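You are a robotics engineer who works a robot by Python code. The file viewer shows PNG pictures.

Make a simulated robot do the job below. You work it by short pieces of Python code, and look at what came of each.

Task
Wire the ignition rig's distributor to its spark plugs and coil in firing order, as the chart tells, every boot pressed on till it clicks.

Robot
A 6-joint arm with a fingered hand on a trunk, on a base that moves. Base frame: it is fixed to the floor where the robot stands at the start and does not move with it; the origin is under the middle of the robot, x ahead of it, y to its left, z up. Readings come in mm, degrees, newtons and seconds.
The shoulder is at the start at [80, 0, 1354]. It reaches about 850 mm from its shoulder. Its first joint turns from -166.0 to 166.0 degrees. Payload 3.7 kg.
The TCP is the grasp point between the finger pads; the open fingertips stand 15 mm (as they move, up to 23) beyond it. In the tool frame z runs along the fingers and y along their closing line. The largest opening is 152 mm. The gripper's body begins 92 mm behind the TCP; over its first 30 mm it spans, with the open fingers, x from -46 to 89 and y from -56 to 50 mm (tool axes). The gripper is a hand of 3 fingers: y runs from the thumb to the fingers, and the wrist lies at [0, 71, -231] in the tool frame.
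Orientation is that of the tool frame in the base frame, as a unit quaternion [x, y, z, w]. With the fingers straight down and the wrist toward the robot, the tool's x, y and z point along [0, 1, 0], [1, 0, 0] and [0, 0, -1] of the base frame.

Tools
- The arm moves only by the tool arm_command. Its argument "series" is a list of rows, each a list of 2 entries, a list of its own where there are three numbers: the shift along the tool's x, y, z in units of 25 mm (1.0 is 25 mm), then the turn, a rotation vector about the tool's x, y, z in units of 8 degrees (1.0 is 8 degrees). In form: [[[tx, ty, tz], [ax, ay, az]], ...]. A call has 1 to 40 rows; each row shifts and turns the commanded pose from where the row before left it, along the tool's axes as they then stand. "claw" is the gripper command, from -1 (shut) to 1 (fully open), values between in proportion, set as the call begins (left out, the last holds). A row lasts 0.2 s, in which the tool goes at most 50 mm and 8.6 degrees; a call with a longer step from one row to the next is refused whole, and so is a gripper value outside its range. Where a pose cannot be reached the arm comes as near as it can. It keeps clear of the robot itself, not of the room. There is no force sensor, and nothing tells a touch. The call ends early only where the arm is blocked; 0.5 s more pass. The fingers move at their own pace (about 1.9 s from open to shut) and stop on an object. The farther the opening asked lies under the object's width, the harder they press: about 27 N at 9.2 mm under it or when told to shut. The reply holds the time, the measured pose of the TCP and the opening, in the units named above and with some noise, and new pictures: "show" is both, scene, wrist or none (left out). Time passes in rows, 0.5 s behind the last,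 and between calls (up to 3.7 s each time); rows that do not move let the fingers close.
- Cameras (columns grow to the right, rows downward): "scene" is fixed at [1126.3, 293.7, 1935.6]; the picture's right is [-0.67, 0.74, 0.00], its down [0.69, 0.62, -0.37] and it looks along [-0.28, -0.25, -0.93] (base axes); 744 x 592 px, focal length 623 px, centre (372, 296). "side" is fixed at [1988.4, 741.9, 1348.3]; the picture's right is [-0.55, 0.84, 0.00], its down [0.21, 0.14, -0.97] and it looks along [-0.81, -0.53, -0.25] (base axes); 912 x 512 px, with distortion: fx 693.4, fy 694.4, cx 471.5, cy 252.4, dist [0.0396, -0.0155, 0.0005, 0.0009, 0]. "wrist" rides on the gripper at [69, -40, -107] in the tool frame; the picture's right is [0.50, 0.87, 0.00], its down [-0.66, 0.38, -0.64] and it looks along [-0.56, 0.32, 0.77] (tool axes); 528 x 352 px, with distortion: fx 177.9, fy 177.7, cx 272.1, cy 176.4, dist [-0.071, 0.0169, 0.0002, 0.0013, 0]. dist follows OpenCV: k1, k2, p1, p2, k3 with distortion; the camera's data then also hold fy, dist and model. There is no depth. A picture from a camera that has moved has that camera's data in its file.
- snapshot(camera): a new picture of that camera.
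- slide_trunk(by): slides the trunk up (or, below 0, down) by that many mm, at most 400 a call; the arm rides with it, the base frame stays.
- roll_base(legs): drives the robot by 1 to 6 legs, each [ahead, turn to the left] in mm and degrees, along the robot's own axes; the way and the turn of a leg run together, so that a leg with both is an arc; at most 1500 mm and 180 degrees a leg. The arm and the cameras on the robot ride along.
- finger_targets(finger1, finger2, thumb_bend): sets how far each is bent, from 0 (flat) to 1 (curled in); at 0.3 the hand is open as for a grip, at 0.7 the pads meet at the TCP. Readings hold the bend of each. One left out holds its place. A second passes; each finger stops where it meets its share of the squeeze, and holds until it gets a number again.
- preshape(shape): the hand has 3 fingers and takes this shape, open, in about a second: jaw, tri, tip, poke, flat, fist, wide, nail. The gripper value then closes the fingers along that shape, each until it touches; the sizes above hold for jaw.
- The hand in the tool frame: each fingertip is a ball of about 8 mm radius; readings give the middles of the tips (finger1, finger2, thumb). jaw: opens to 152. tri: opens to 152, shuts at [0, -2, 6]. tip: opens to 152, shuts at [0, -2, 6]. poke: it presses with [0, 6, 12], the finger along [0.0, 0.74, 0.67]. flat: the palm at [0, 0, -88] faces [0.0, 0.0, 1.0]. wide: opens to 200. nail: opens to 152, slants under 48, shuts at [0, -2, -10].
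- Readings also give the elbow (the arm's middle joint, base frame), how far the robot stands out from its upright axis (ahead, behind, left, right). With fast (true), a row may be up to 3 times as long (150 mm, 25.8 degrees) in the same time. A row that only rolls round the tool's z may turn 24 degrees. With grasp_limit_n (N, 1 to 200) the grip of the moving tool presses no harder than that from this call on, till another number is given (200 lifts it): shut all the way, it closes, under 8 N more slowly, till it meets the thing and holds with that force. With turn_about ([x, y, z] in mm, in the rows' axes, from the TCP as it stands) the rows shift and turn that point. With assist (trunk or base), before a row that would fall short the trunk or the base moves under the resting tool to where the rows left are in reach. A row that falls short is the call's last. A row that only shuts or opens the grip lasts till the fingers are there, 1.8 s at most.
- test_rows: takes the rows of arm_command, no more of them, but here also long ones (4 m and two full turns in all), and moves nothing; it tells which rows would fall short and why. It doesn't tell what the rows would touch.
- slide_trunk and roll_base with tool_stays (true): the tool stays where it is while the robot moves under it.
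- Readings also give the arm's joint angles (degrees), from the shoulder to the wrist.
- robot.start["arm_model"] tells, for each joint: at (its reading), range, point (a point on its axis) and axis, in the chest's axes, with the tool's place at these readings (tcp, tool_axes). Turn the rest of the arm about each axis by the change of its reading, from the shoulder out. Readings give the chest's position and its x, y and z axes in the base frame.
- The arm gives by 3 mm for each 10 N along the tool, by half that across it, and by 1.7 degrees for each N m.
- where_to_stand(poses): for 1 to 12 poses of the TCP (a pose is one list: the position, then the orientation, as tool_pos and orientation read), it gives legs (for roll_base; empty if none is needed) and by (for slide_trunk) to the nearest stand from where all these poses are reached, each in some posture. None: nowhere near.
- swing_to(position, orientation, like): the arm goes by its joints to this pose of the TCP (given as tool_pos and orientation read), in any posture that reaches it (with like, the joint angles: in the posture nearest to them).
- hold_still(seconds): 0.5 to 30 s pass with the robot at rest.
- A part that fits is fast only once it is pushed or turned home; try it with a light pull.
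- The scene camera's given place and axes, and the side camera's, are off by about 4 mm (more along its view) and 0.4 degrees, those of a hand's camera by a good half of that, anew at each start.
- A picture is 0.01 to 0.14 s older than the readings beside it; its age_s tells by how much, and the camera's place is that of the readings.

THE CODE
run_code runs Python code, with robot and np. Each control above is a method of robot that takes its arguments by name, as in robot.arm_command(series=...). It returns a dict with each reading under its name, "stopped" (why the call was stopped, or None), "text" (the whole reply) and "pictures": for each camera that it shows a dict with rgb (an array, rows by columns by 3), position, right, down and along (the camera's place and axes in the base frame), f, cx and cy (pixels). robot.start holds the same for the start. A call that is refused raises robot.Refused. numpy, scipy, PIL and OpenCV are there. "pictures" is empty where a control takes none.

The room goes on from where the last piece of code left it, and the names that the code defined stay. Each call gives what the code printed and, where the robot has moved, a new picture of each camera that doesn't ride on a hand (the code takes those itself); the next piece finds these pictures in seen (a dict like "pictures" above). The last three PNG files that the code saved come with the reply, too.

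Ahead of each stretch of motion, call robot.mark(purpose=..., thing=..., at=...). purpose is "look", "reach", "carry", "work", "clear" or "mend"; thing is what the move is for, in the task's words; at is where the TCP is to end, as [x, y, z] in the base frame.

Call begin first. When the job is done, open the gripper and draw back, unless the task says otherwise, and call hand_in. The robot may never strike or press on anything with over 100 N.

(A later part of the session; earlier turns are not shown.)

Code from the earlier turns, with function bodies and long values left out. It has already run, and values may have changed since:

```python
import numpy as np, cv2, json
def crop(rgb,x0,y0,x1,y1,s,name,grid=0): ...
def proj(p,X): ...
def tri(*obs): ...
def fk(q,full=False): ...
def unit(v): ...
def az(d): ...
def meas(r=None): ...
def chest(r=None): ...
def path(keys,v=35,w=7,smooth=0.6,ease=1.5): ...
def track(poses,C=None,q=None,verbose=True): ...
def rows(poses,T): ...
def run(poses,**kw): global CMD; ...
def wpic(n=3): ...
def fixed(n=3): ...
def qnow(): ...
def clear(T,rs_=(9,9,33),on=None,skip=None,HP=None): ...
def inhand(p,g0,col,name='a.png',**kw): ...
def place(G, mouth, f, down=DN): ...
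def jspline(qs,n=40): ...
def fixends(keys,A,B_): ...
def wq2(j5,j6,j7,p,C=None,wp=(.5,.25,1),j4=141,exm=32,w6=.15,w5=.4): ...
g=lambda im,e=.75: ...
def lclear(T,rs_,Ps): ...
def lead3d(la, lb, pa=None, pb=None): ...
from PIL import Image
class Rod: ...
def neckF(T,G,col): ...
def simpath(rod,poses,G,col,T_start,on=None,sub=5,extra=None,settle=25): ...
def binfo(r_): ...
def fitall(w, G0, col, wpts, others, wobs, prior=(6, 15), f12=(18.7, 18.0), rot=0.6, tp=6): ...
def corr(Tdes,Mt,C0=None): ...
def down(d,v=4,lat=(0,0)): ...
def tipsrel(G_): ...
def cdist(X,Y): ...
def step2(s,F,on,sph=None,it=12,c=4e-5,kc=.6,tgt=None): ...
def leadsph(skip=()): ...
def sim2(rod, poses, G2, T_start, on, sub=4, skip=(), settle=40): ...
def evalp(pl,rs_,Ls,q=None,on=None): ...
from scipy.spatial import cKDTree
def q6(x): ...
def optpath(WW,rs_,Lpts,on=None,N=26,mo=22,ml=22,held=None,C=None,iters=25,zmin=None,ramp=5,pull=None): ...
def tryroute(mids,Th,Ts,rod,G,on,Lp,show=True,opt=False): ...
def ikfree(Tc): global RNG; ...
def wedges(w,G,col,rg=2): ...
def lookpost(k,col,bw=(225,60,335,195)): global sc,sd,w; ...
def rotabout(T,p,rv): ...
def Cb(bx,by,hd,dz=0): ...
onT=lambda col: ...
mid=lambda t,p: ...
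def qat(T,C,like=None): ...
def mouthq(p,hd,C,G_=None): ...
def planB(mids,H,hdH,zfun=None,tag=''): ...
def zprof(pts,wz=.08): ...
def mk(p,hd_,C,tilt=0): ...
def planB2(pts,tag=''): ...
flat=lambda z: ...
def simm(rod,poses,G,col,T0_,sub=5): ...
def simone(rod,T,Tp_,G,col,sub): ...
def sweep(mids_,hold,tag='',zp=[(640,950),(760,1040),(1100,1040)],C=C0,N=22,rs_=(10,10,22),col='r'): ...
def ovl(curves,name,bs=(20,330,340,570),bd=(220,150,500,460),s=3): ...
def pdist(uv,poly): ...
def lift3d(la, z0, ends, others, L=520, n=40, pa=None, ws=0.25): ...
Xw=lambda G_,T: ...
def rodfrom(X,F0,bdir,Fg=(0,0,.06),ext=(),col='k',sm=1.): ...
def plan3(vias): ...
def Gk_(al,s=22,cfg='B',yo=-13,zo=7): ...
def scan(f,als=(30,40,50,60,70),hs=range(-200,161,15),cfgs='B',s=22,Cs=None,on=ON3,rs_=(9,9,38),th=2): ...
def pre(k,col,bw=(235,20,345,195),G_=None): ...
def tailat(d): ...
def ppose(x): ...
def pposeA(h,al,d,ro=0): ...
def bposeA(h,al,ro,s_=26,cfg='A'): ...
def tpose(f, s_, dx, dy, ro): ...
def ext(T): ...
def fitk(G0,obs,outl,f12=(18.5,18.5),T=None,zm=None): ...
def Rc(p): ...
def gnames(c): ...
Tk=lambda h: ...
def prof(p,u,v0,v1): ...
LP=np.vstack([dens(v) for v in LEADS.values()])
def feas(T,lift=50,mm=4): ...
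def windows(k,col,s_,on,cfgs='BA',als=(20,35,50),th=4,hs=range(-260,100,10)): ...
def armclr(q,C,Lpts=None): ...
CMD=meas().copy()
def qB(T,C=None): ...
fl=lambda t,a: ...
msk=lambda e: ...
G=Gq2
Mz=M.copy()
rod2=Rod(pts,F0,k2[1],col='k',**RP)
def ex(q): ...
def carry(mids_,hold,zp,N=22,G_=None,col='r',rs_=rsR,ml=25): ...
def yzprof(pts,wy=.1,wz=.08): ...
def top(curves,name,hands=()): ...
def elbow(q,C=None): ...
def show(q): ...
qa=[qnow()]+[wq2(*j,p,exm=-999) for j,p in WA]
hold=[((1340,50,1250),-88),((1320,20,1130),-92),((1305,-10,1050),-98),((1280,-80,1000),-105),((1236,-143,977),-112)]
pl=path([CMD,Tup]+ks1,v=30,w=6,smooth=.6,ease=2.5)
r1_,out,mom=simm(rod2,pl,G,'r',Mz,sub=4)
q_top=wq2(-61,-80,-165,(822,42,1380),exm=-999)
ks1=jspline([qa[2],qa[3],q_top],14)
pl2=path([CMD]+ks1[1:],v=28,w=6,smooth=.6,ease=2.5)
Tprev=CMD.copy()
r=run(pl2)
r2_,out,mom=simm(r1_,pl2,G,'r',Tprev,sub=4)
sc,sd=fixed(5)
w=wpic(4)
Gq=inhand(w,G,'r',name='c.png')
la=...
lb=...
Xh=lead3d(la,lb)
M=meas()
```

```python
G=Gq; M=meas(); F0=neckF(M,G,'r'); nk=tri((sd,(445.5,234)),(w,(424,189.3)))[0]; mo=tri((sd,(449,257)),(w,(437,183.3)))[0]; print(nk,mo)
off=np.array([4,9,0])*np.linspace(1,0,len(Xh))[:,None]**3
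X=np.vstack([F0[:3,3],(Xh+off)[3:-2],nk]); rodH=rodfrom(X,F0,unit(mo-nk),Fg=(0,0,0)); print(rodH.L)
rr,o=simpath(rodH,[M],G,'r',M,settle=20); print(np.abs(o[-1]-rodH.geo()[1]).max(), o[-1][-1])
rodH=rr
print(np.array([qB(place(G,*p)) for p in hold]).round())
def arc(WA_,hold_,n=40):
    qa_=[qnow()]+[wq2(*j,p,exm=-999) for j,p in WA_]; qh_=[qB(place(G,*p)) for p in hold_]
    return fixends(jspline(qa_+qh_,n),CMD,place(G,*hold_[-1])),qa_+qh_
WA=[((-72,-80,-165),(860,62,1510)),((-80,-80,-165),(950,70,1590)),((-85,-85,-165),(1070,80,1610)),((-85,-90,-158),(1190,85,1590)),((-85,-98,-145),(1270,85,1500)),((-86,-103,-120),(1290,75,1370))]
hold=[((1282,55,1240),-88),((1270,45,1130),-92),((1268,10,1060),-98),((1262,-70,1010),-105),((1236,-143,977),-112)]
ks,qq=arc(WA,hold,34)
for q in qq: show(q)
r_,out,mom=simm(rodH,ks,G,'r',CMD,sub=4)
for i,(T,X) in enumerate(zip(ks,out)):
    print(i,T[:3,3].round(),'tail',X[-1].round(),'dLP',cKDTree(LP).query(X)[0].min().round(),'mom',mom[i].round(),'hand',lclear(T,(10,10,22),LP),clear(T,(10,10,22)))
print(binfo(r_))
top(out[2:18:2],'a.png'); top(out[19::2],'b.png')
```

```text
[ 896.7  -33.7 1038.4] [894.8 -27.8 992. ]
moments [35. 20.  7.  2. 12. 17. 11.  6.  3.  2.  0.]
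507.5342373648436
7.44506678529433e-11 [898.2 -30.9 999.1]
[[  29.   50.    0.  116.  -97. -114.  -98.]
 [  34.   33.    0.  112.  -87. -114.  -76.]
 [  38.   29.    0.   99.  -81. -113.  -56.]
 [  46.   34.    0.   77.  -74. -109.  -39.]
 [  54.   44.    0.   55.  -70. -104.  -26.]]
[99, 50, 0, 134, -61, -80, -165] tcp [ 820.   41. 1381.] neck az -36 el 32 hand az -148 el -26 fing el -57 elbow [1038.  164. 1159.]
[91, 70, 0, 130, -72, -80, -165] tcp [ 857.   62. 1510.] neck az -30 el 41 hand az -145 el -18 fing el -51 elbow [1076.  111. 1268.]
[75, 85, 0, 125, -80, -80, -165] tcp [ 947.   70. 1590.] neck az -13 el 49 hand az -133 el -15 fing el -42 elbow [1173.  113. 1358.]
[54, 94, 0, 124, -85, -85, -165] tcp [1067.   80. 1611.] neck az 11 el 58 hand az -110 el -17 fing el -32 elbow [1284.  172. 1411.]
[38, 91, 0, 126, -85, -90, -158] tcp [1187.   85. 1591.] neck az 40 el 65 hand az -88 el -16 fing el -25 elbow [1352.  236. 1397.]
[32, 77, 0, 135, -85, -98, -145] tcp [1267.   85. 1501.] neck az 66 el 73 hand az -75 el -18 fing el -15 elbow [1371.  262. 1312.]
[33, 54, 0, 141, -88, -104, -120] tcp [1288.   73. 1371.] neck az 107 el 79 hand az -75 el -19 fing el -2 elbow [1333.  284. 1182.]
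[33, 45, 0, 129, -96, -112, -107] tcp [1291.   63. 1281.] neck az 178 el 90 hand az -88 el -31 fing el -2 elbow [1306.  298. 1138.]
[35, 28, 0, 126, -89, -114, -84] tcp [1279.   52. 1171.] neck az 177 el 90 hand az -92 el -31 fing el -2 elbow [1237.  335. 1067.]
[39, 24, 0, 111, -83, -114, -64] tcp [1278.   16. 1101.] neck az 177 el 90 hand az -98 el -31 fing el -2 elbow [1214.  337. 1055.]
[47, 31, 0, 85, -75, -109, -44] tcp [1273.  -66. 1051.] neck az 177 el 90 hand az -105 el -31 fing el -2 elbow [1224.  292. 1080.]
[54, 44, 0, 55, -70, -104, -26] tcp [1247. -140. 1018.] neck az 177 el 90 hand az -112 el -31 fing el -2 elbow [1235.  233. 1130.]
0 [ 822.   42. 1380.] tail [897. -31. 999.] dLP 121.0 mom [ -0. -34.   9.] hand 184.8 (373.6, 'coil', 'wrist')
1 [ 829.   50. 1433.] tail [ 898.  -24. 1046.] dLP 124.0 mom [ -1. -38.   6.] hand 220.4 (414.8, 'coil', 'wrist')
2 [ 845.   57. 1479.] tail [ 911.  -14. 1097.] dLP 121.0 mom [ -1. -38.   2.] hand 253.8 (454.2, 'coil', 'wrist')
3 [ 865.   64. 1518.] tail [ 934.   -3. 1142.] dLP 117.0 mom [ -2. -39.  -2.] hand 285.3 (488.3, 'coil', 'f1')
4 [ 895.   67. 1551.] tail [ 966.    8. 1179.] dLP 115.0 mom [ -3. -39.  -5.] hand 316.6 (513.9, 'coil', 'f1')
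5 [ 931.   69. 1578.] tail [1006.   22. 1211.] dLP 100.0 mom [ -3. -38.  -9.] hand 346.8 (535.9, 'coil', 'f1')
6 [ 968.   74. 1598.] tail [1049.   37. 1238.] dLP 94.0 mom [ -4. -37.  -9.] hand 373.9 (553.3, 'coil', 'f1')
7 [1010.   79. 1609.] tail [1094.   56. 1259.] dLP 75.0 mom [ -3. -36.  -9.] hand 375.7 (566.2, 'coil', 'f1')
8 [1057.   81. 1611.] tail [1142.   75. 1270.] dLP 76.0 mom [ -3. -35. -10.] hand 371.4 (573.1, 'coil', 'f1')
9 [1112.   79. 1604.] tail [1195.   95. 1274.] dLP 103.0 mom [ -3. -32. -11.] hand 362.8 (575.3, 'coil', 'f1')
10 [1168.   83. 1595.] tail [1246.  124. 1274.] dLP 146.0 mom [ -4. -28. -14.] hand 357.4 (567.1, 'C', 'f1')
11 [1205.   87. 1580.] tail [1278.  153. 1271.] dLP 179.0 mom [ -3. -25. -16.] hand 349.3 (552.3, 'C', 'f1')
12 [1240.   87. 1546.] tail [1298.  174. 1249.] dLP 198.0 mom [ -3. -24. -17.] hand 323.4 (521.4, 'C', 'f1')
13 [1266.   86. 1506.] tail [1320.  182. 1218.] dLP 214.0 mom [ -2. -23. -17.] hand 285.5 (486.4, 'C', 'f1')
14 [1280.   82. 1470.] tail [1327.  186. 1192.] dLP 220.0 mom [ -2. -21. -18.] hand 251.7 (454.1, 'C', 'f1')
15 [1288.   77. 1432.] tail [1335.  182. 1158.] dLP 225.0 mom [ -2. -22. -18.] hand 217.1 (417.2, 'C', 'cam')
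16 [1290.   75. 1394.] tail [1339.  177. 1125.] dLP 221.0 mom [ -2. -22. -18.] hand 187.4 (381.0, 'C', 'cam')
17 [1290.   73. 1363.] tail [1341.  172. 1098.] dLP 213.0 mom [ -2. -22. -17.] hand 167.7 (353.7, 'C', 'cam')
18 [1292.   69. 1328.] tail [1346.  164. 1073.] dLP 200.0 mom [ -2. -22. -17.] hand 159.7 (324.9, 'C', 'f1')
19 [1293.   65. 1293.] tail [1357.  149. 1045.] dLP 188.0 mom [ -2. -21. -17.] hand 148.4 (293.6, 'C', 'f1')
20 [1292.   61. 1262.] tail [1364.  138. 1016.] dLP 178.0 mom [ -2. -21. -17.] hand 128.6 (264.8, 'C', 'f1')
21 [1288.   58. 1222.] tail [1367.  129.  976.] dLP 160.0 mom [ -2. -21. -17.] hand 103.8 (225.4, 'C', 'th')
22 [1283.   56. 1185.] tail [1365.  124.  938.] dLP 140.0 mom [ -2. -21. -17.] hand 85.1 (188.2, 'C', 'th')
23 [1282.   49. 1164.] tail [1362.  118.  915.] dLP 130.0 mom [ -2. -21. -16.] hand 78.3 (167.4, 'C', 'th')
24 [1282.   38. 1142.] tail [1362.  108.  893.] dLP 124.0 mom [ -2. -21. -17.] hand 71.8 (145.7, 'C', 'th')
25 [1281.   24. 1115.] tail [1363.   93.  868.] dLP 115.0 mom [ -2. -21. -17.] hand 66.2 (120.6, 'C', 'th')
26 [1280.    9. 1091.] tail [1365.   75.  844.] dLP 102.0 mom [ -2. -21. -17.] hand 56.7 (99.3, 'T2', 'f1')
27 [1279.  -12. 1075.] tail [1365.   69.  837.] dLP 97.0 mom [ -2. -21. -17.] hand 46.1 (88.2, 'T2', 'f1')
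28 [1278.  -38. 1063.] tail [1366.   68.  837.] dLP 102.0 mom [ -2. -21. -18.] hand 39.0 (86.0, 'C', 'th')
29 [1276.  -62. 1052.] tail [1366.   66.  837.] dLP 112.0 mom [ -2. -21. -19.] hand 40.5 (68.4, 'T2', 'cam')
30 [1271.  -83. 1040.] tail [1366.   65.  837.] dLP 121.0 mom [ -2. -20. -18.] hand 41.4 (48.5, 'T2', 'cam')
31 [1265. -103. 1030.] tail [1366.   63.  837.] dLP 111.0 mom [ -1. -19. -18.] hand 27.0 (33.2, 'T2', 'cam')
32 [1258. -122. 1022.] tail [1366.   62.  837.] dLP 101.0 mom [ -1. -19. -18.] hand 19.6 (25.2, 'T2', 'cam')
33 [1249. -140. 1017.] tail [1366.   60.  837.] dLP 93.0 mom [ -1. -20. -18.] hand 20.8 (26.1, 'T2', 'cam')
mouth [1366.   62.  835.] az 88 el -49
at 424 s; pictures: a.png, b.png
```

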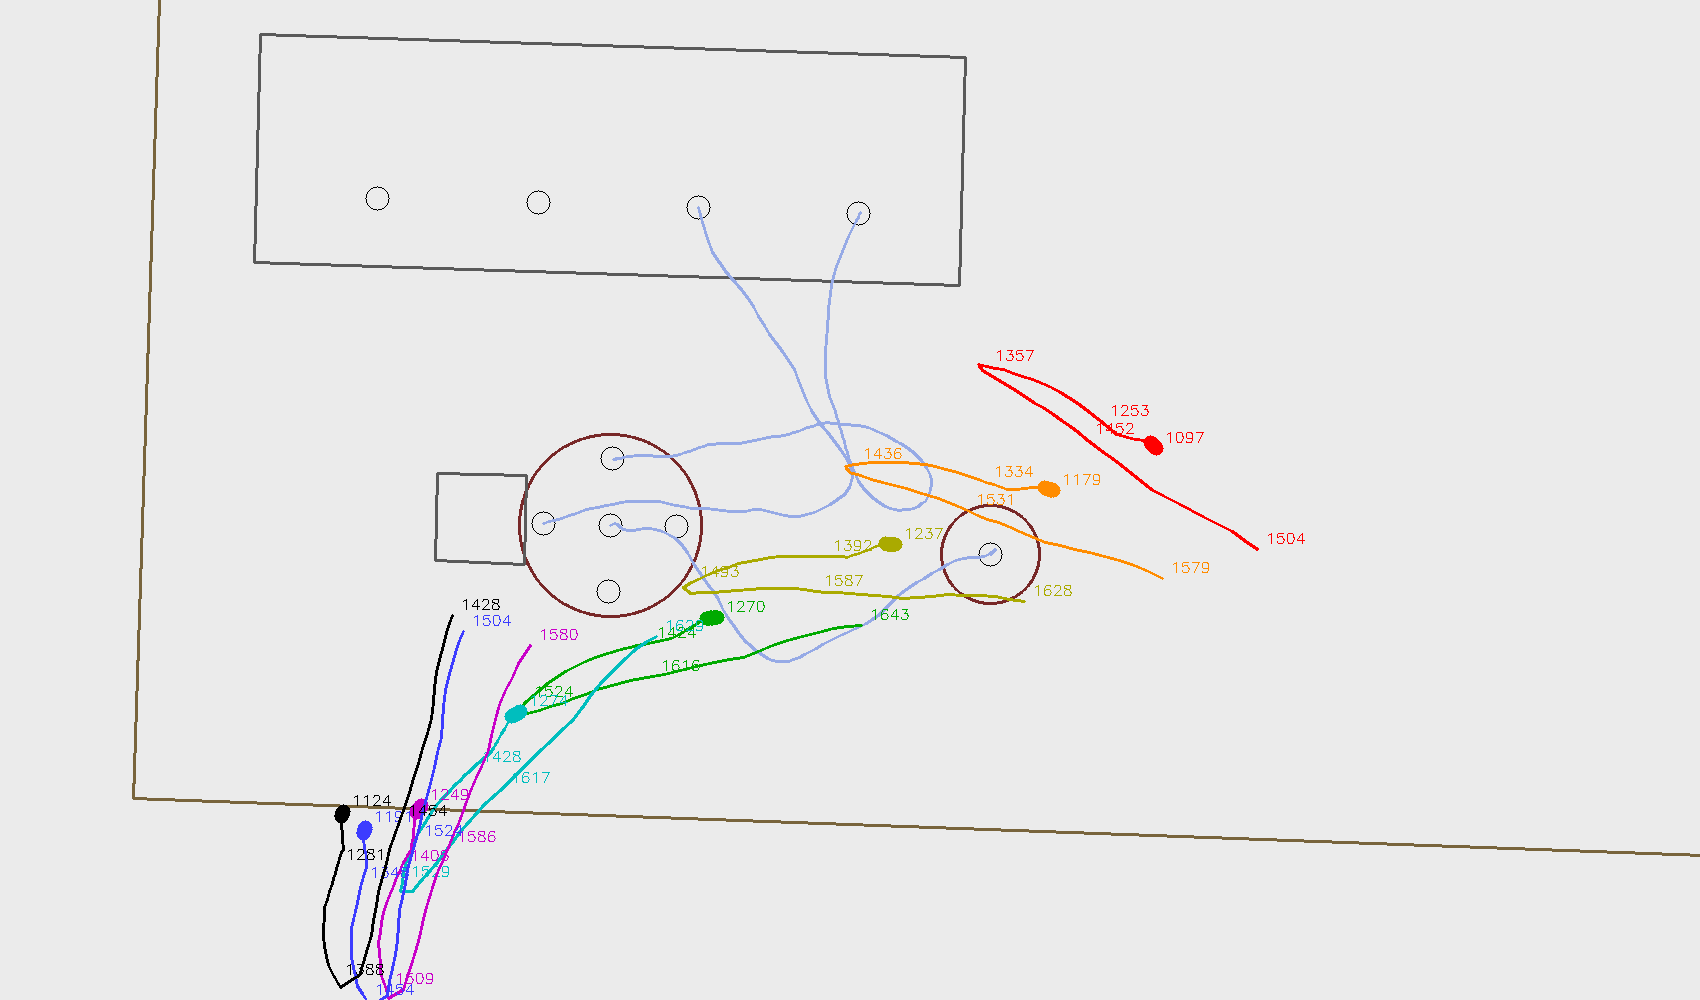

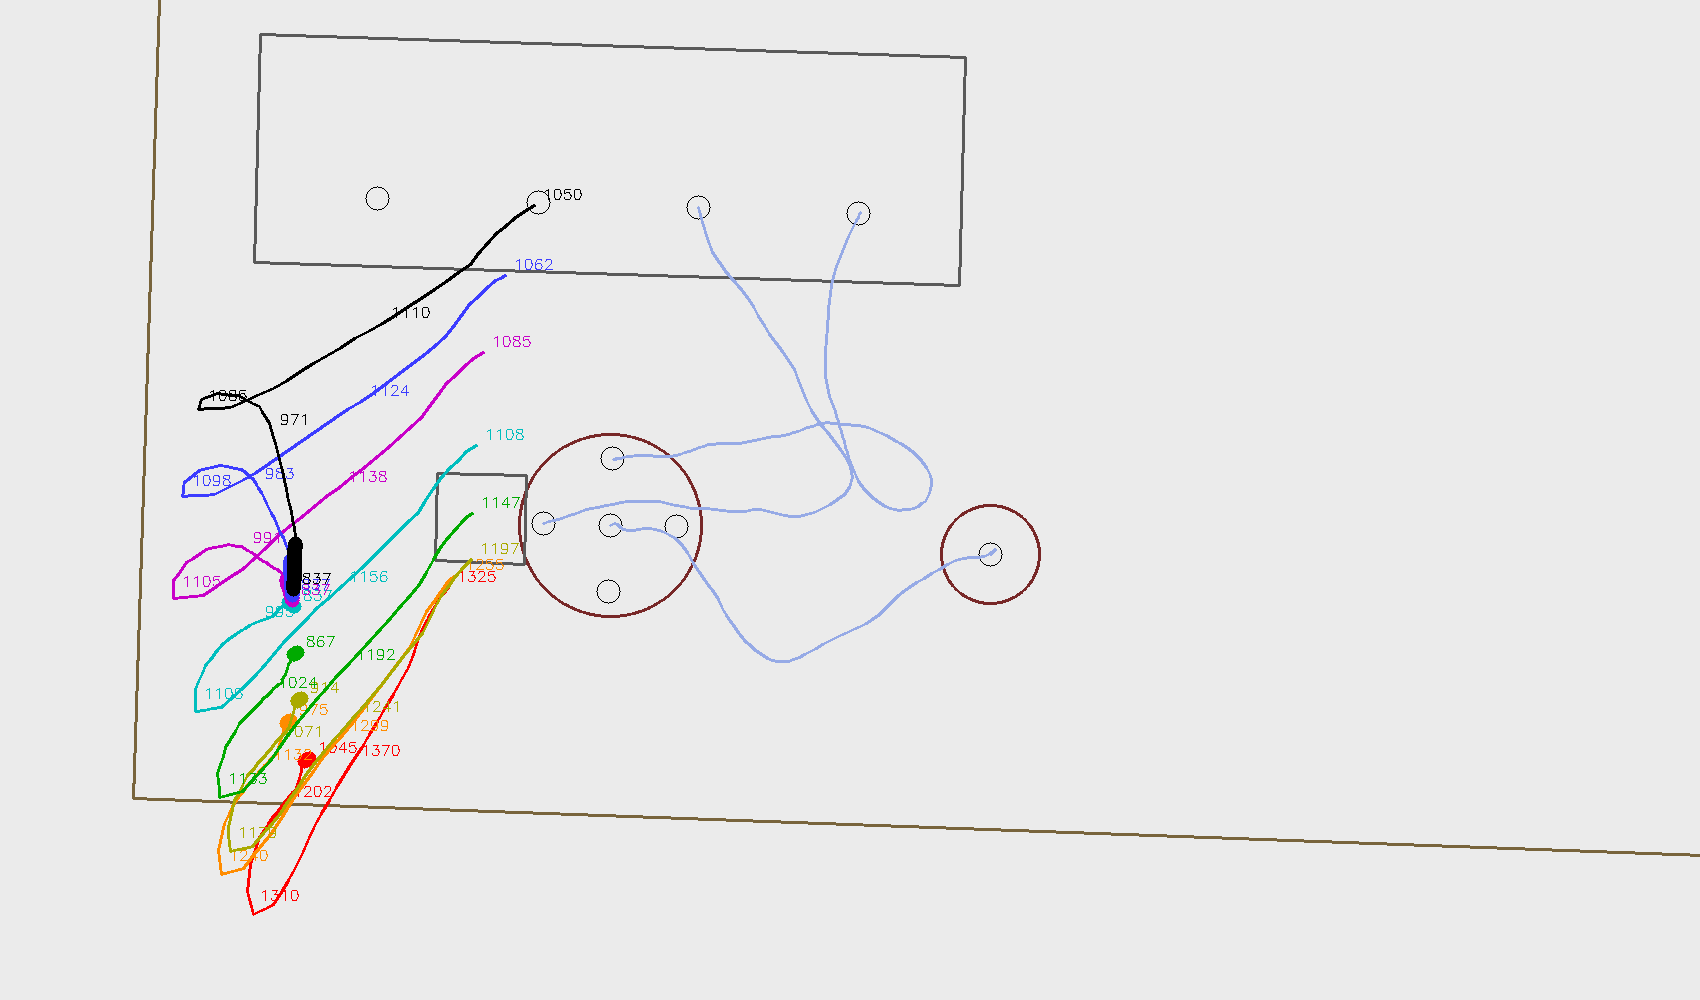

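```python
def leadarm(X,q,C=None):
    C=chest() if C is None else C; T,ps,_=fk(q,True); T=C@T; ps=ps@C[:3,:3].T+C[:3,3]; wr=T[:3,:3]@[0,71,-231]+T[:3,3]
    A_=np.vstack([np.linspace(ps[1],ps[2],12),np.linspace(ps[2],wr,12)]); R_=np.r_[np.full(12,55),np.linspace(60,45,12)]
    return round(float((np.linalg.norm(X[:,None]-A_[None],axis=2)-R_).min()))
def simrep(rod,ks,G_,col,T0_,step=1,rs_=(10,10,22)):
    r_,out,mom=simm(rod,ks,G_,col,T0_,sub=4); ok,ms,qs=track(ks)
    for i,(T,X,q) in enumerate(zip(ks,out,qs)):
        if i%step==0 or i==len(ks)-1: print(i,T[:3,3].round(),'J567',q[4:].round(),'tail',X[-1].round(),'dLP',cKDTree(LP).query(X)[0].min().round(),'arm',leadarm(X,q),'hand',lclear(T,rs_,LP),clear(T,rs_)[0],armclr(q,chest()))
    print(binfo(r_)); return r_,out
WA=[((-72,-80,-165),(860,55,1510)),((-80,-82,-165),(950,55,1590)),((-85,-90,-165),(1070,50,1600)),((-85,-98,-160),(1190,45,1570)),((-85,-105,-148),(1275,35,1480)),((-86,-108,-122),(1300,25,1360)),((-86,-109,-98),(1295,20,1250)),((-84,-109,-76),(1285,15,1150))]
hold=[((1270,-25,1040),-100),((1260,-85,1002),-106),((1236,-143,977),-112)]
ks,qq=arc(WA,hold,34)
for q in qq: show(q)
r_,out=simrep(rodH,ks,G,'r',CMD,2)
top(out[2:18:2],'a.png'); top(out[19::2],'b.png')
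```

```text
[99, 50, 0, 134, -61, -80, -165] tcp [ 820.   41. 1381.] neck az -36 el 32 hand az -148 el -26 fing el -57 elbow [1038.  164. 1159.]
[91, 70, 0, 128, -72, -80, -165] tcp [ 857.   55. 1510.] neck az -31 el 40 hand az -145 el -19 fing el -52 elbow [1076.  111. 1269.]
[76, 86, 0, 120, -80, -82, -165] tcp [ 947.   55. 1590.] neck az -18 el 48 hand az -133 el -19 fing el -44 elbow [1168.  111. 1364.]
[58, 94, 0, 114, -85, -90, -165] tcp [1067.   50. 1601.] neck az -7 el 57 hand az -114 el -26 fing el -36 elbow [1262.  157. 1412.]
[45, 93, 0, 111, -85, -98, -160] tcp [1187.   45. 1571.] neck az 0 el 63 hand az -95 el -32 fing el -29 elbow [1321.  203. 1404.]
[40, 81, 0, 113, -85, -105, -148] tcp [1272.   35. 1481.] neck az -7 el 69 hand az -85 el -37 fing el -21 elbow [1344.  223. 1332.]
[39, 59, 0, 124, -86, -108, -122] tcp [1297.   25. 1361.] neck az -2 el 83 hand az -82 el -32 fing el -9 elbow [1324.  249. 1208.]
[38, 40, 0, 125, -86, -108, -98] tcp [1293.   20. 1251.] neck az 30 el 87 hand az -87 el -29 fing el -5 elbow [1274.  292. 1113.]
[39, 26, 0, 119, -84, -108, -76] tcp [1283.   15. 1151.] neck az 36 el 87 hand az -92 el -29 fing el -5 elbow [1223.  331. 1062.]
[43, 26, 0, 101, -79, -111, -56] tcp [1280.  -20. 1081.] neck az 177 el 90 hand az -100 el -31 fing el -2 elbow [1218.  320. 1063.]
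[48, 33, 0, 80, -74, -108, -41] tcp [1271.  -81. 1043.] neck az 177 el 90 hand az -106 el -31 fing el -2 elbow [1226.  282. 1087.]
[54, 44, 0, 55, -70, -104, -26] tcp [1247. -140. 1018.] neck az 177 el 90 hand az -112 el -31 fing el -2 elbow [1235.  233. 1130.]
rows 34 maxstep 7.5 minmarg 3.8 end [  54.2   43.5    0.    54.5  -69.9 -103.6  -26.2]
0 [ 822.   42. 1380.] J567 [ -61.  -80. -165.] tail [897. -31. 999.] dLP 121.0 arm 177 hand 184.8 373.6 (42, 147)
2 [ 843.   52. 1474.] J567 [ -69.  -80. -165.] tail [ 910.  -19. 1091.] dLP 122.0 arm 137 hand 250.8 450.5 (21, 198)
4 [ 887.   58. 1546.] J567 [ -75.  -80. -165.] tail [ 958.   -3. 1173.] dLP 121.0 arm 103 hand 314.3 511.3 (62, 274)
6 [ 956.   56. 1592.] J567 [ -80.  -82. -165.] tail [1034.   12. 1229.] dLP 98.0 arm 79 hand 373.7 550.3 (130, 331)
8 [1043.   54. 1603.] J567 [ -85.  -88. -165.] tail [1124.   29. 1254.] dLP 81.0 arm 72 hand 371.7 567.7 (201, 381)
10 [1159.   44. 1579.] J567 [ -85.  -96. -162.] tail [1238.   34. 1243.] dLP 123.0 arm 98 hand 351.2 553.6 (248, 404)
12 [1243.   42. 1525.] J567 [ -85. -103. -154.] tail [1333.   25. 1207.] dLP 193.0 arm 144 hand 319.8 505.0 (254, 390)
14 [1288.   31. 1448.] J567 [ -85. -106. -142.] tail [1382.  -17. 1137.] dLP 207.0 arm 172 hand 272.4 435.2 (230, 341)
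16 [1298.   28. 1385.] J567 [ -86. -108. -128.] tail [1363.  -65. 1080.] dLP 181.0 arm 180 hand 204.4 375.5 (211, 293)
18 [1302.   22. 1319.] J567 [ -86. -108. -114.] tail [1307.  -98. 1006.] dLP 145.0 arm 188 hand 151.9 314.5 (206, 259)
20 [1296.   20. 1255.] J567 [ -86. -108.  -99.] tail [1241.  -98.  925.] dLP 70.0 arm 192 hand 115.3 252.7 (204, 247)
22 [1285.   20. 1180.] J567 [ -85. -108.  -85.] tail [1197.  -79.  845.] dLP 10.0 arm 195 hand 84.3 180.6 (204, 205)
24 [1288.    8. 1140.] J567 [ -83. -108.  -71.] tail [1194.  -77.  837.] dLP 7.0 arm 196 hand 73.1 144.7 (203, 193)
26 [1284.  -15. 1089.] J567 [ -80. -111.  -58.] tail [1196.  -77.  837.] dLP 7.0 arm 194 hand 55.5 102.4 (195, 195)
28 [1278.  -48. 1055.] J567 [ -76. -110.  -48.] tail [1196.  -76.  837.] dLP 7.0 arm 190 hand 37.5 79.1 (180, 194)
30 [1271.  -89. 1037.] J567 [ -73. -108.  -39.] tail [1188.  -69.  837.] dLP 7.0 arm 184 hand 37.4 44.2 (156, 167)
32 [1257. -124. 1022.] J567 [ -71. -105.  -30.] tail [1188.  -70.  837.] dLP 7.0 arm 179 hand 19.7 25.2 (134, 147)
33 [1249. -140. 1017.] J567 [ -70. -104.  -26.] tail [1181.  -75.  837.] dLP 7.0 arm 176 hand 20.8 26.1 (126, 141)
mouth [1182.  -75.  834.] az 339 el -69
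at 424 s; pictures: a.png, b.png
```

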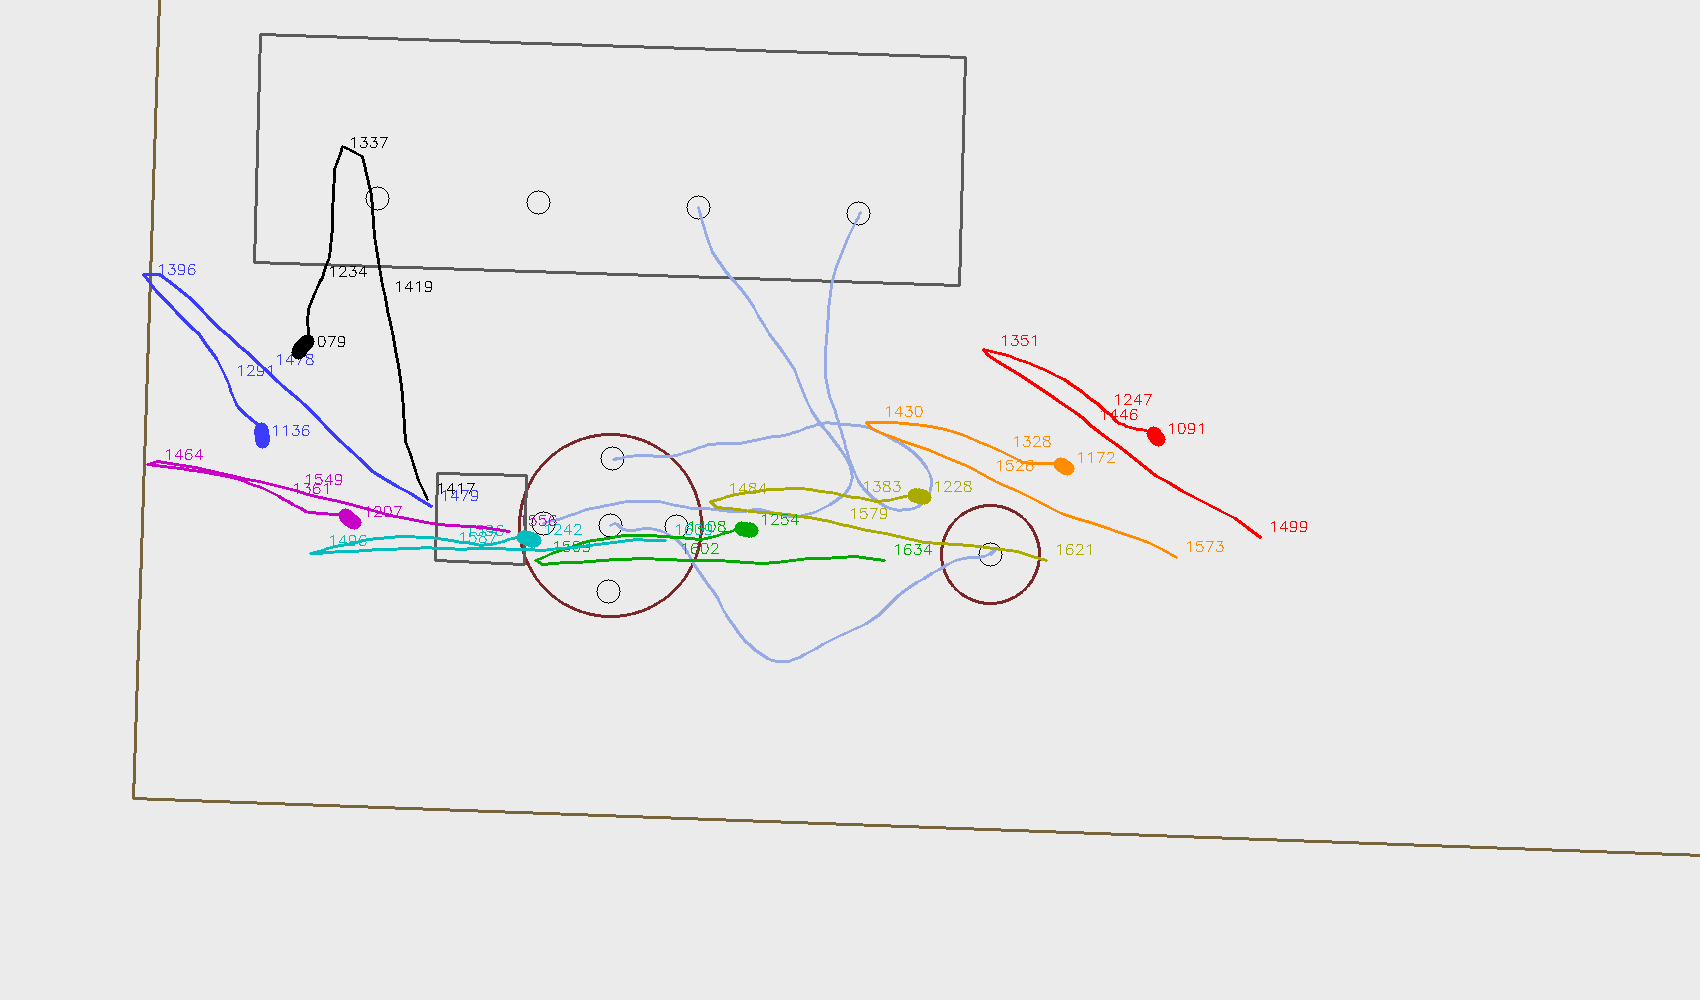

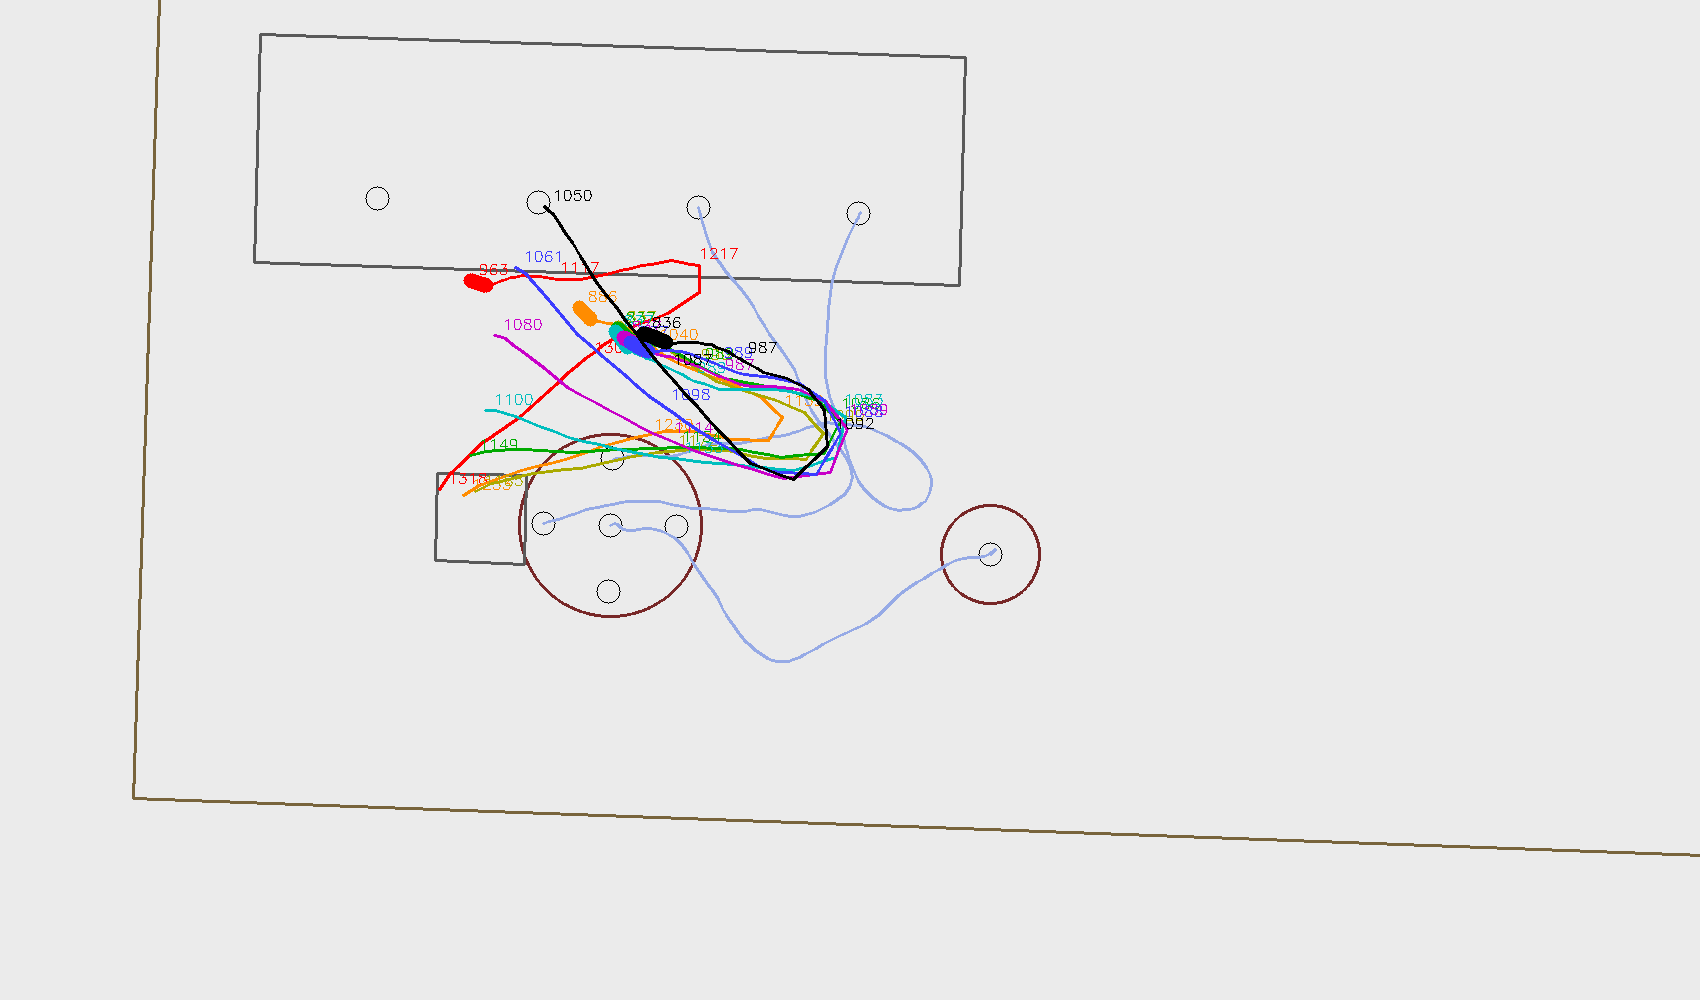

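```python
def lean(azd,ang_): return -(az(azd)*np.sin(np.radians(ang_))+np.array([0,0,1.])*np.cos(np.radians(ang_)))
def arc2(WA_,hold_,n=40):
    qa_=[qnow()]+[wq2(*j,p,exm=-999) for j,p in WA_]; Ts=[place(G,m,h,lean(*l)) for m,h,l in hold_]; qh_=[qB(T) for T in Ts]
    for q,h in zip(qh_,hold_):
        if q is None: print('no ik',h)
    qh_=[q for q in qh_ if q is not None]
    return fixends(jspline(qa_+qh_,n),CMD,Ts[-1]),qa_+qh_
WA=[((-72,-80,-165),(860,55,1510)),((-80,-82,-165),(950,55,1590)),((-85,-88,-165),(1070,55,1600))]
hold=[((1160,50,1540),-95,(15,27)),((1225,45,1440),-90,(22,24)),((1245,40,1320),-90,(25,22)),((1252,30,1200),-92,(28,20)),((1258,15,1110),-96,(30,17)),((1262,-30,1045),-101,(35,10)),((1256,-90,1002),-107,(35,3)),((1236,-143,977),-112,(0,0))]
ks,qq=arc2(WA,hold,34)
for q in qq: show(q)
r_,out=simrep(rodH,ks,G,'r',CMD,2)
top(out[2:18:2],'a.png'); top(out[19::2],'b.png')
```

```text
[99, 50, 0, 134, -61, -80, -165] tcp [ 820.   41. 1381.] neck az -36 el 32 hand az -148 el -26 fing el -57 elbow [1038.  164. 1159.]
[91, 70, 0, 128, -72, -80, -165] tcp [ 857.   55. 1510.] neck az -31 el 40 hand az -145 el -19 fing el -52 elbow [1076.  111. 1269.]
[76, 86, 0, 120, -80, -82, -165] tcp [ 947.   55. 1590.] neck az -18 el 48 hand az -133 el -19 fing el -44 elbow [1168.  111. 1364.]
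[57, 93, 0, 117, -85, -88, -165] tcp [1067.   55. 1601.] neck az -3 el 56 hand az -114 el -24 fing el -36 elbow [1267.  159. 1406.]
[38, 85, 0, 116, -99, -84, -145] tcp [1185.   61. 1571.] neck az 15 el 63 hand az -105 el -20 fing el -28 elbow [1352.  231. 1356.]
[33, 68, 0, 123, -101, -87, -134] tcp [1247.   58. 1472.] neck az 22 el 66 hand az -99 el -20 fing el -25 elbow [1360.  266. 1257.]
[32, 47, 0, 128, -102, -92, -116] tcp [1266.   54. 1353.] neck az 25 el 68 hand az -98 el -20 fing el -23 elbow [1315.  300. 1146.]
[33, 29, 0, 124, -100, -98, -92] tcp [1272.   43. 1234.] neck az 28 el 70 hand az -98 el -20 fing el -20 elbow [1246.  339. 1071.]
[35, 22, 0, 112, -97, -104, -70] tcp [1277.   27. 1145.] neck az 30 el 73 hand az -101 el -20 fing el -16 elbow [1213.  354. 1049.]
[41, 25, 0, 96, -87, -108, -52] tcp [1278.  -21. 1083.] neck az 35 el 80 hand az -104 el -23 fing el -9 elbow [1215.  330. 1058.]
[48, 34, 0, 76, -76, -107, -38] tcp [1269.  -85. 1042.] neck az 36 el 87 hand az -108 el -28 fing el -4 elbow [1229.  281. 1089.]
[54, 44, 0, 55, -70, -104, -26] tcp [1247. -140. 1018.] neck az 177 el 90 hand az -112 el -31 fing el -2 elbow [1235.  233. 1130.]
rows 34 maxstep 7.7 minmarg 6.6 end [  54.2   43.5    0.    54.5  -69.9 -103.6  -26.2]
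0 [ 822.   42. 1380.] J567 [ -61.  -80. -165.] tail [897. -31. 999.] dLP 121.0 arm 177 hand 184.8 373.6 (42, 147)
2 [ 844.   52. 1476.] J567 [ -69.  -80. -165.] tail [ 911.  -18. 1093.] dLP 122.0 arm 136 hand 252.2 452.2 (22, 199)
4 [ 890.   57. 1549.] J567 [ -75.  -81. -165.] tail [ 960.   -3. 1176.] dLP 120.0 arm 102 hand 317.8 514.0 (66, 278)
6 [ 962.   55. 1593.] J567 [ -80.  -83. -165.] tail [1039.   13. 1231.] dLP 97.0 arm 79 hand 375.9 551.4 (134, 334)
8 [1059.   55. 1600.] J567 [ -84.  -88. -165.] tail [1141.   35. 1252.] dLP 76.0 arm 66 hand 365.9 566.6 (206, 380)
10 [1134.   61. 1587.] J567 [ -93.  -86. -157.] tail [1224.   59. 1249.] dLP 108.0 arm 67 hand 350.5 562.8 (246, 393)
12 [1199.   61. 1561.] J567 [ -99.  -84. -144.] tail [1293.   83. 1243.] dLP 166.0 arm 57 hand 332.3 531.6 (263, 385)
14 [1246.   60. 1482.] J567 [-101.  -87. -135.] tail [1340.  107. 1177.] dLP 199.0 arm 42 hand 275.0 457.7 (253, 341)
16 [1263.   56. 1403.] J567 [-102.  -90. -125.] tail [1361.  109. 1101.] dLP 190.0 arm 50 hand 214.6 382.7 (240, 296)
18 [1271.   52. 1328.] J567 [-102.  -93. -112.] tail [1368.  109. 1031.] dLP 169.0 arm 47 hand 158.3 311.2 (236, 260)
20 [1275.   46. 1254.] J567 [-101.  -96.  -97.] tail [1370.  109.  959.] dLP 159.0 arm 44 hand 119.0 240.5 (232, 212)
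22 [1276.   39. 1194.] J567 [ -99. -100.  -82.] tail [1371.  102.  902.] dLP 148.0 arm 44 hand 89.3 185.6 (231, 189)
24 [1281.   25. 1139.] J567 [ -96. -104.  -68.] tail [1376.   86.  850.] dLP 132.0 arm 43 hand 76.0 135.7 (230, 181)
26 [1281.   -7. 1097.] J567 [ -90. -107.  -56.] tail [1377.   75.  837.] dLP 113.0 arm 19 hand 63.2 101.3 (216, 186)
28 [1279.  -46. 1062.] J567 [ -83. -108.  -46.] tail [1378.   73.  837.] dLP 108.0 arm 14 hand 42.0 78.2 (189, 196)
30 [1270.  -87. 1040.] J567 [ -76. -107.  -38.] tail [1377.   70.  837.] dLP 123.0 arm 14 hand 38.3 44.5 (159, 169)
32 [1257. -123. 1023.] J567 [ -72. -105.  -30.] tail [1377.   67.  837.] dLP 101.0 arm 14 hand 20.0 25.5 (135, 148)
33 [1249. -140. 1017.] J567 [ -70. -104.  -26.] tail [1377.   65.  837.] dLP 93.0 arm 14 hand 20.8 26.1 (126, 141)
mouth [1377.   67.  835.] az 84 el -48
at 424 s; pictures: a.png, b.png
```

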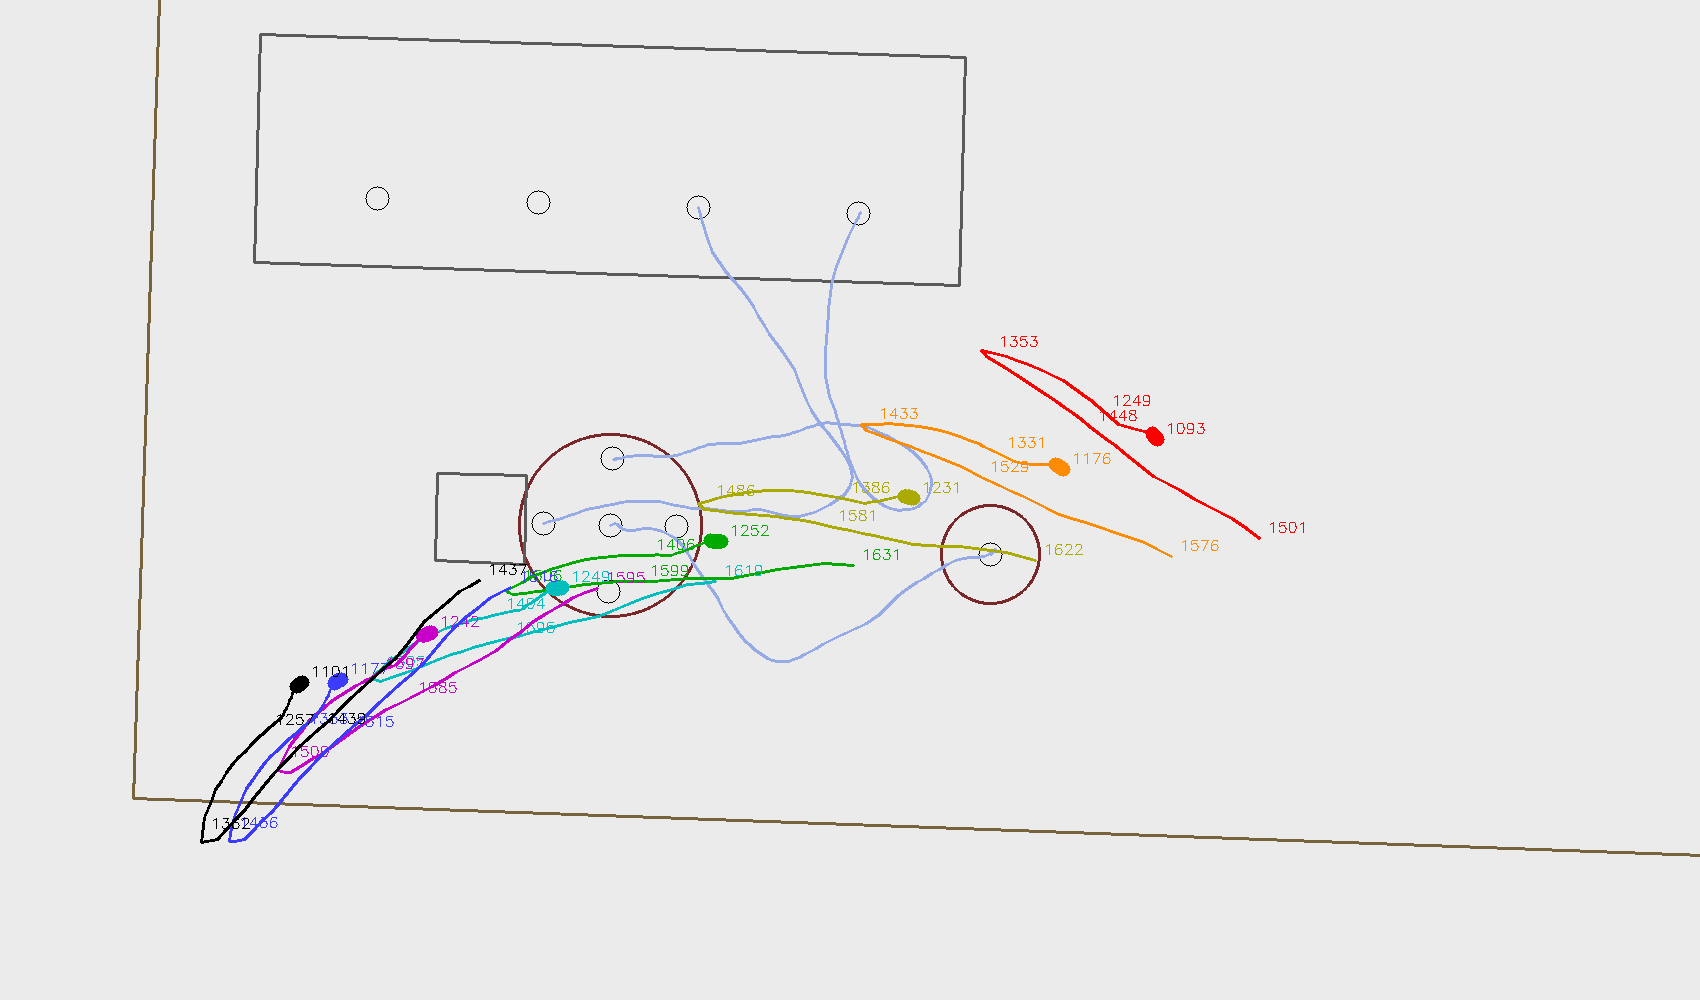

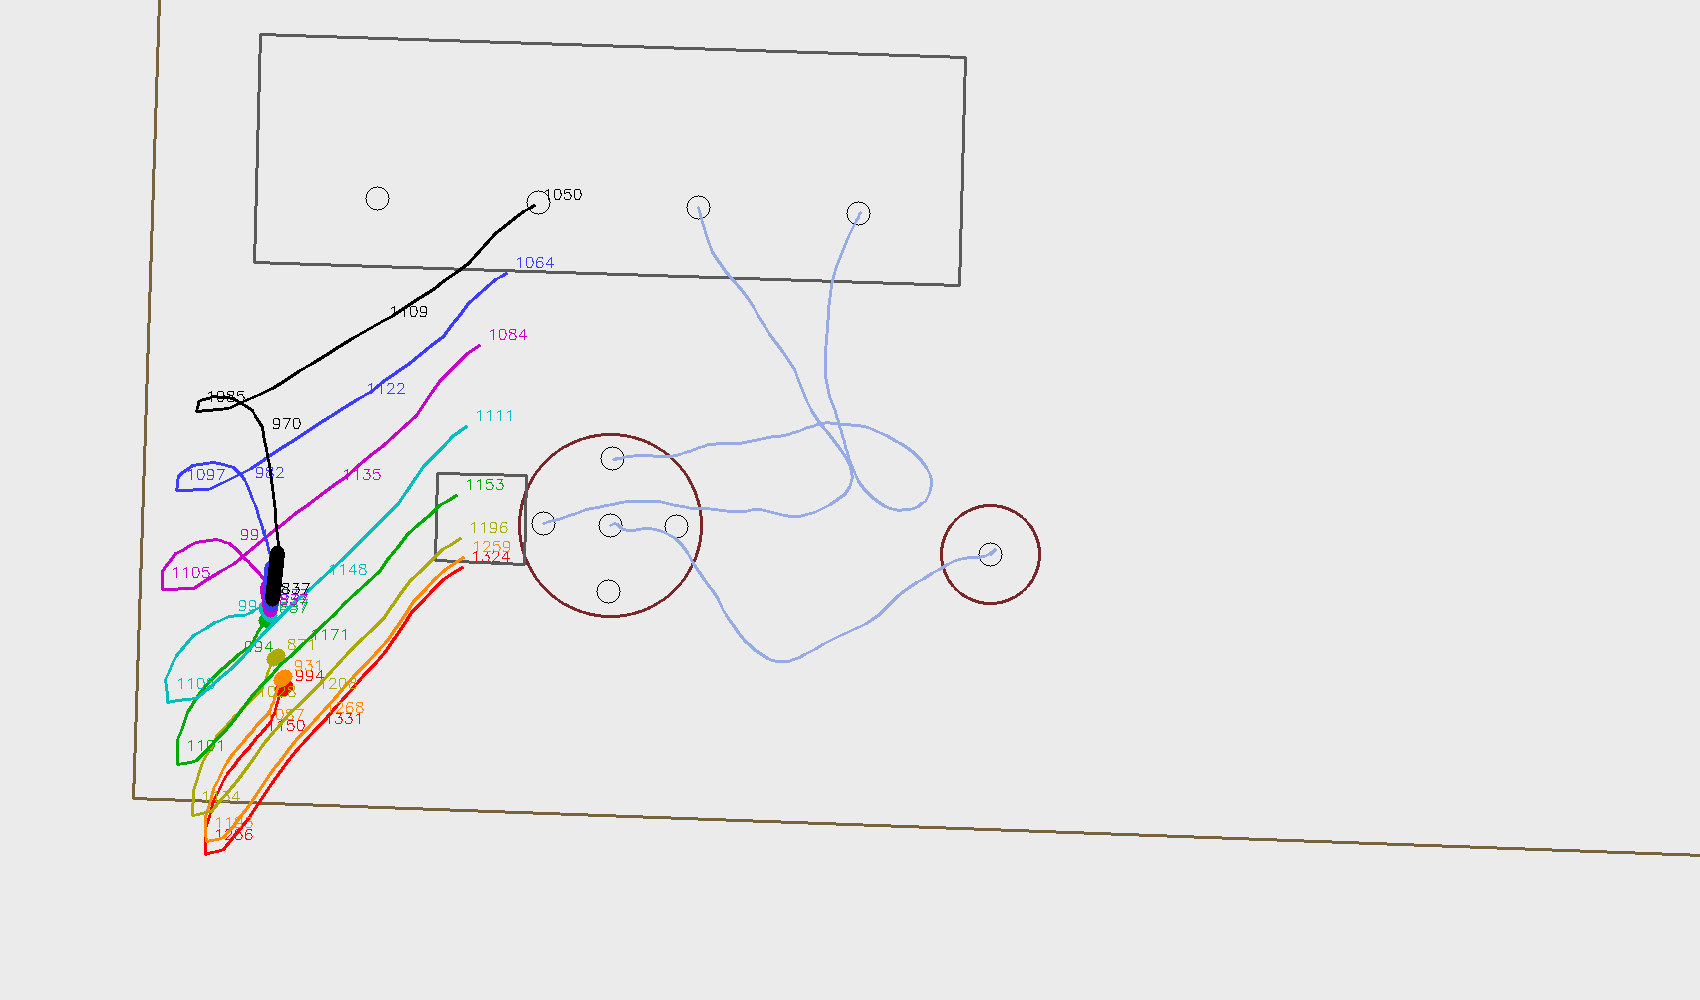

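```python
WA=[((-69,-80,-165),(822,70,1515)),((-78,-82,-165),(915,62,1595)),((-85,-88,-165),(1060,55,1605))]
hold=[((1160,50,1540),-95,(15,27)),((1222,45,1440),-90,(20,25)),((1240,38,1320),-90,(22,23)),((1245,28,1200),-92,(25,21))]
ks,qq=arc2(WA,hold,80)
pl=path(ks,v=38,w=6.5,smooth=.6,ease=4); print(len(pl))
r=robot.test_rows(series=rows(pl,CMD)); print(r['text'][:300])
rA,outA=simrep(rodH,pl,G,'r',CMD,2)
```

```text
28
every row is in reach
fingertips at the last pose, as now bent (base frame): [[1269.0, 36.0, 1223.0], [1275.0, 30.0, 1237.0], [1247.0, 32.0, 1238.0]]
rows 28 maxstep 7.2 minmarg 6.5 end [  33.6   28.3    0.   124.4 -100.1  -96.9  -93.2]
0 [ 822.   43. 1385.] J567 [ -61.  -80. -165.] tail [ 896.  -30. 1003.] dLP 121.0 arm 176 hand 188.3 377.3 (40, 148)
2 [ 820.   48. 1423.] J567 [ -63.  -80. -165.] tail [ 894.  -24. 1040.] dLP 126.0 arm 160 hand 215.3 405.9 (32, 162)
4 [ 820.   64. 1492.] J567 [ -67.  -80. -165.] tail [ 895.   -9. 1112.] dLP 138.0 arm 122 hand 268.1 462.4 (45, 206)
6 [ 850.   72. 1557.] J567 [ -73.  -81. -165.] tail [ 921.    9. 1184.] dLP 151.0 arm 94 hand 325.0 527.8 (80, 272)
8 [ 915.   63. 1593.] J567 [ -78.  -82. -165.] tail [ 990.   14. 1229.] dLP 124.0 arm 77 hand 368.1 554.2 (119, 331)
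10 [ 988.   55. 1606.] J567 [ -81.  -86. -165.] tail [1071.   24. 1251.] dLP 100.0 arm 65 hand 381.9 565.3 (166, 360)
12 [1063.   56. 1603.] J567 [ -85.  -88. -165.] tail [1151.   39. 1257.] dLP 79.0 arm 64 hand 368.9 570.4 (212, 386)
14 [1136.   62. 1588.] J567 [ -94.  -85. -156.] tail [1227.   61. 1252.] dLP 112.0 arm 67 hand 351.0 562.8 (247, 394)
16 [1202.   61. 1555.] J567 [ -99.  -84. -144.] tail [1294.   86. 1236.] dLP 165.0 arm 56 hand 326.7 525.2 (261, 381)
18 [1240.   59. 1491.] J567 [-101.  -86. -137.] tail [1337.  104. 1182.] dLP 196.0 arm 44 hand 279.8 465.1 (253, 344)
20 [1257.   55. 1418.] J567 [-101.  -89. -128.] tail [1356.  105. 1113.] dLP 191.0 arm 51 hand 225.5 395.6 (239, 301)
22 [1265.   51. 1343.] J567 [-101.  -92. -116.] tail [1365.  102. 1041.] dLP 165.0 arm 59 hand 167.3 324.2 (233, 271)
24 [1269.   45. 1274.] J567 [-101.  -95. -102.] tail [1369.   97.  973.] dLP 153.0 arm 64 hand 123.1 257.4 (229, 223)
26 [1269.   42. 1237.] J567 [-100.  -97.  -94.] tail [1369.   92.  934.] dLP 152.0 arm 68 hand 107.9 222.2 (227, 203)
27 [1269.   41. 1233.] J567 [-100.  -97.  -93.] tail [1368.   90.  927.] dLP 151.0 arm 69 hand 105.0 218.1 (227, 201)
mouth [1368.   90.  924.] az 213 el -85
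at 424 s; pictures: scene, side
```

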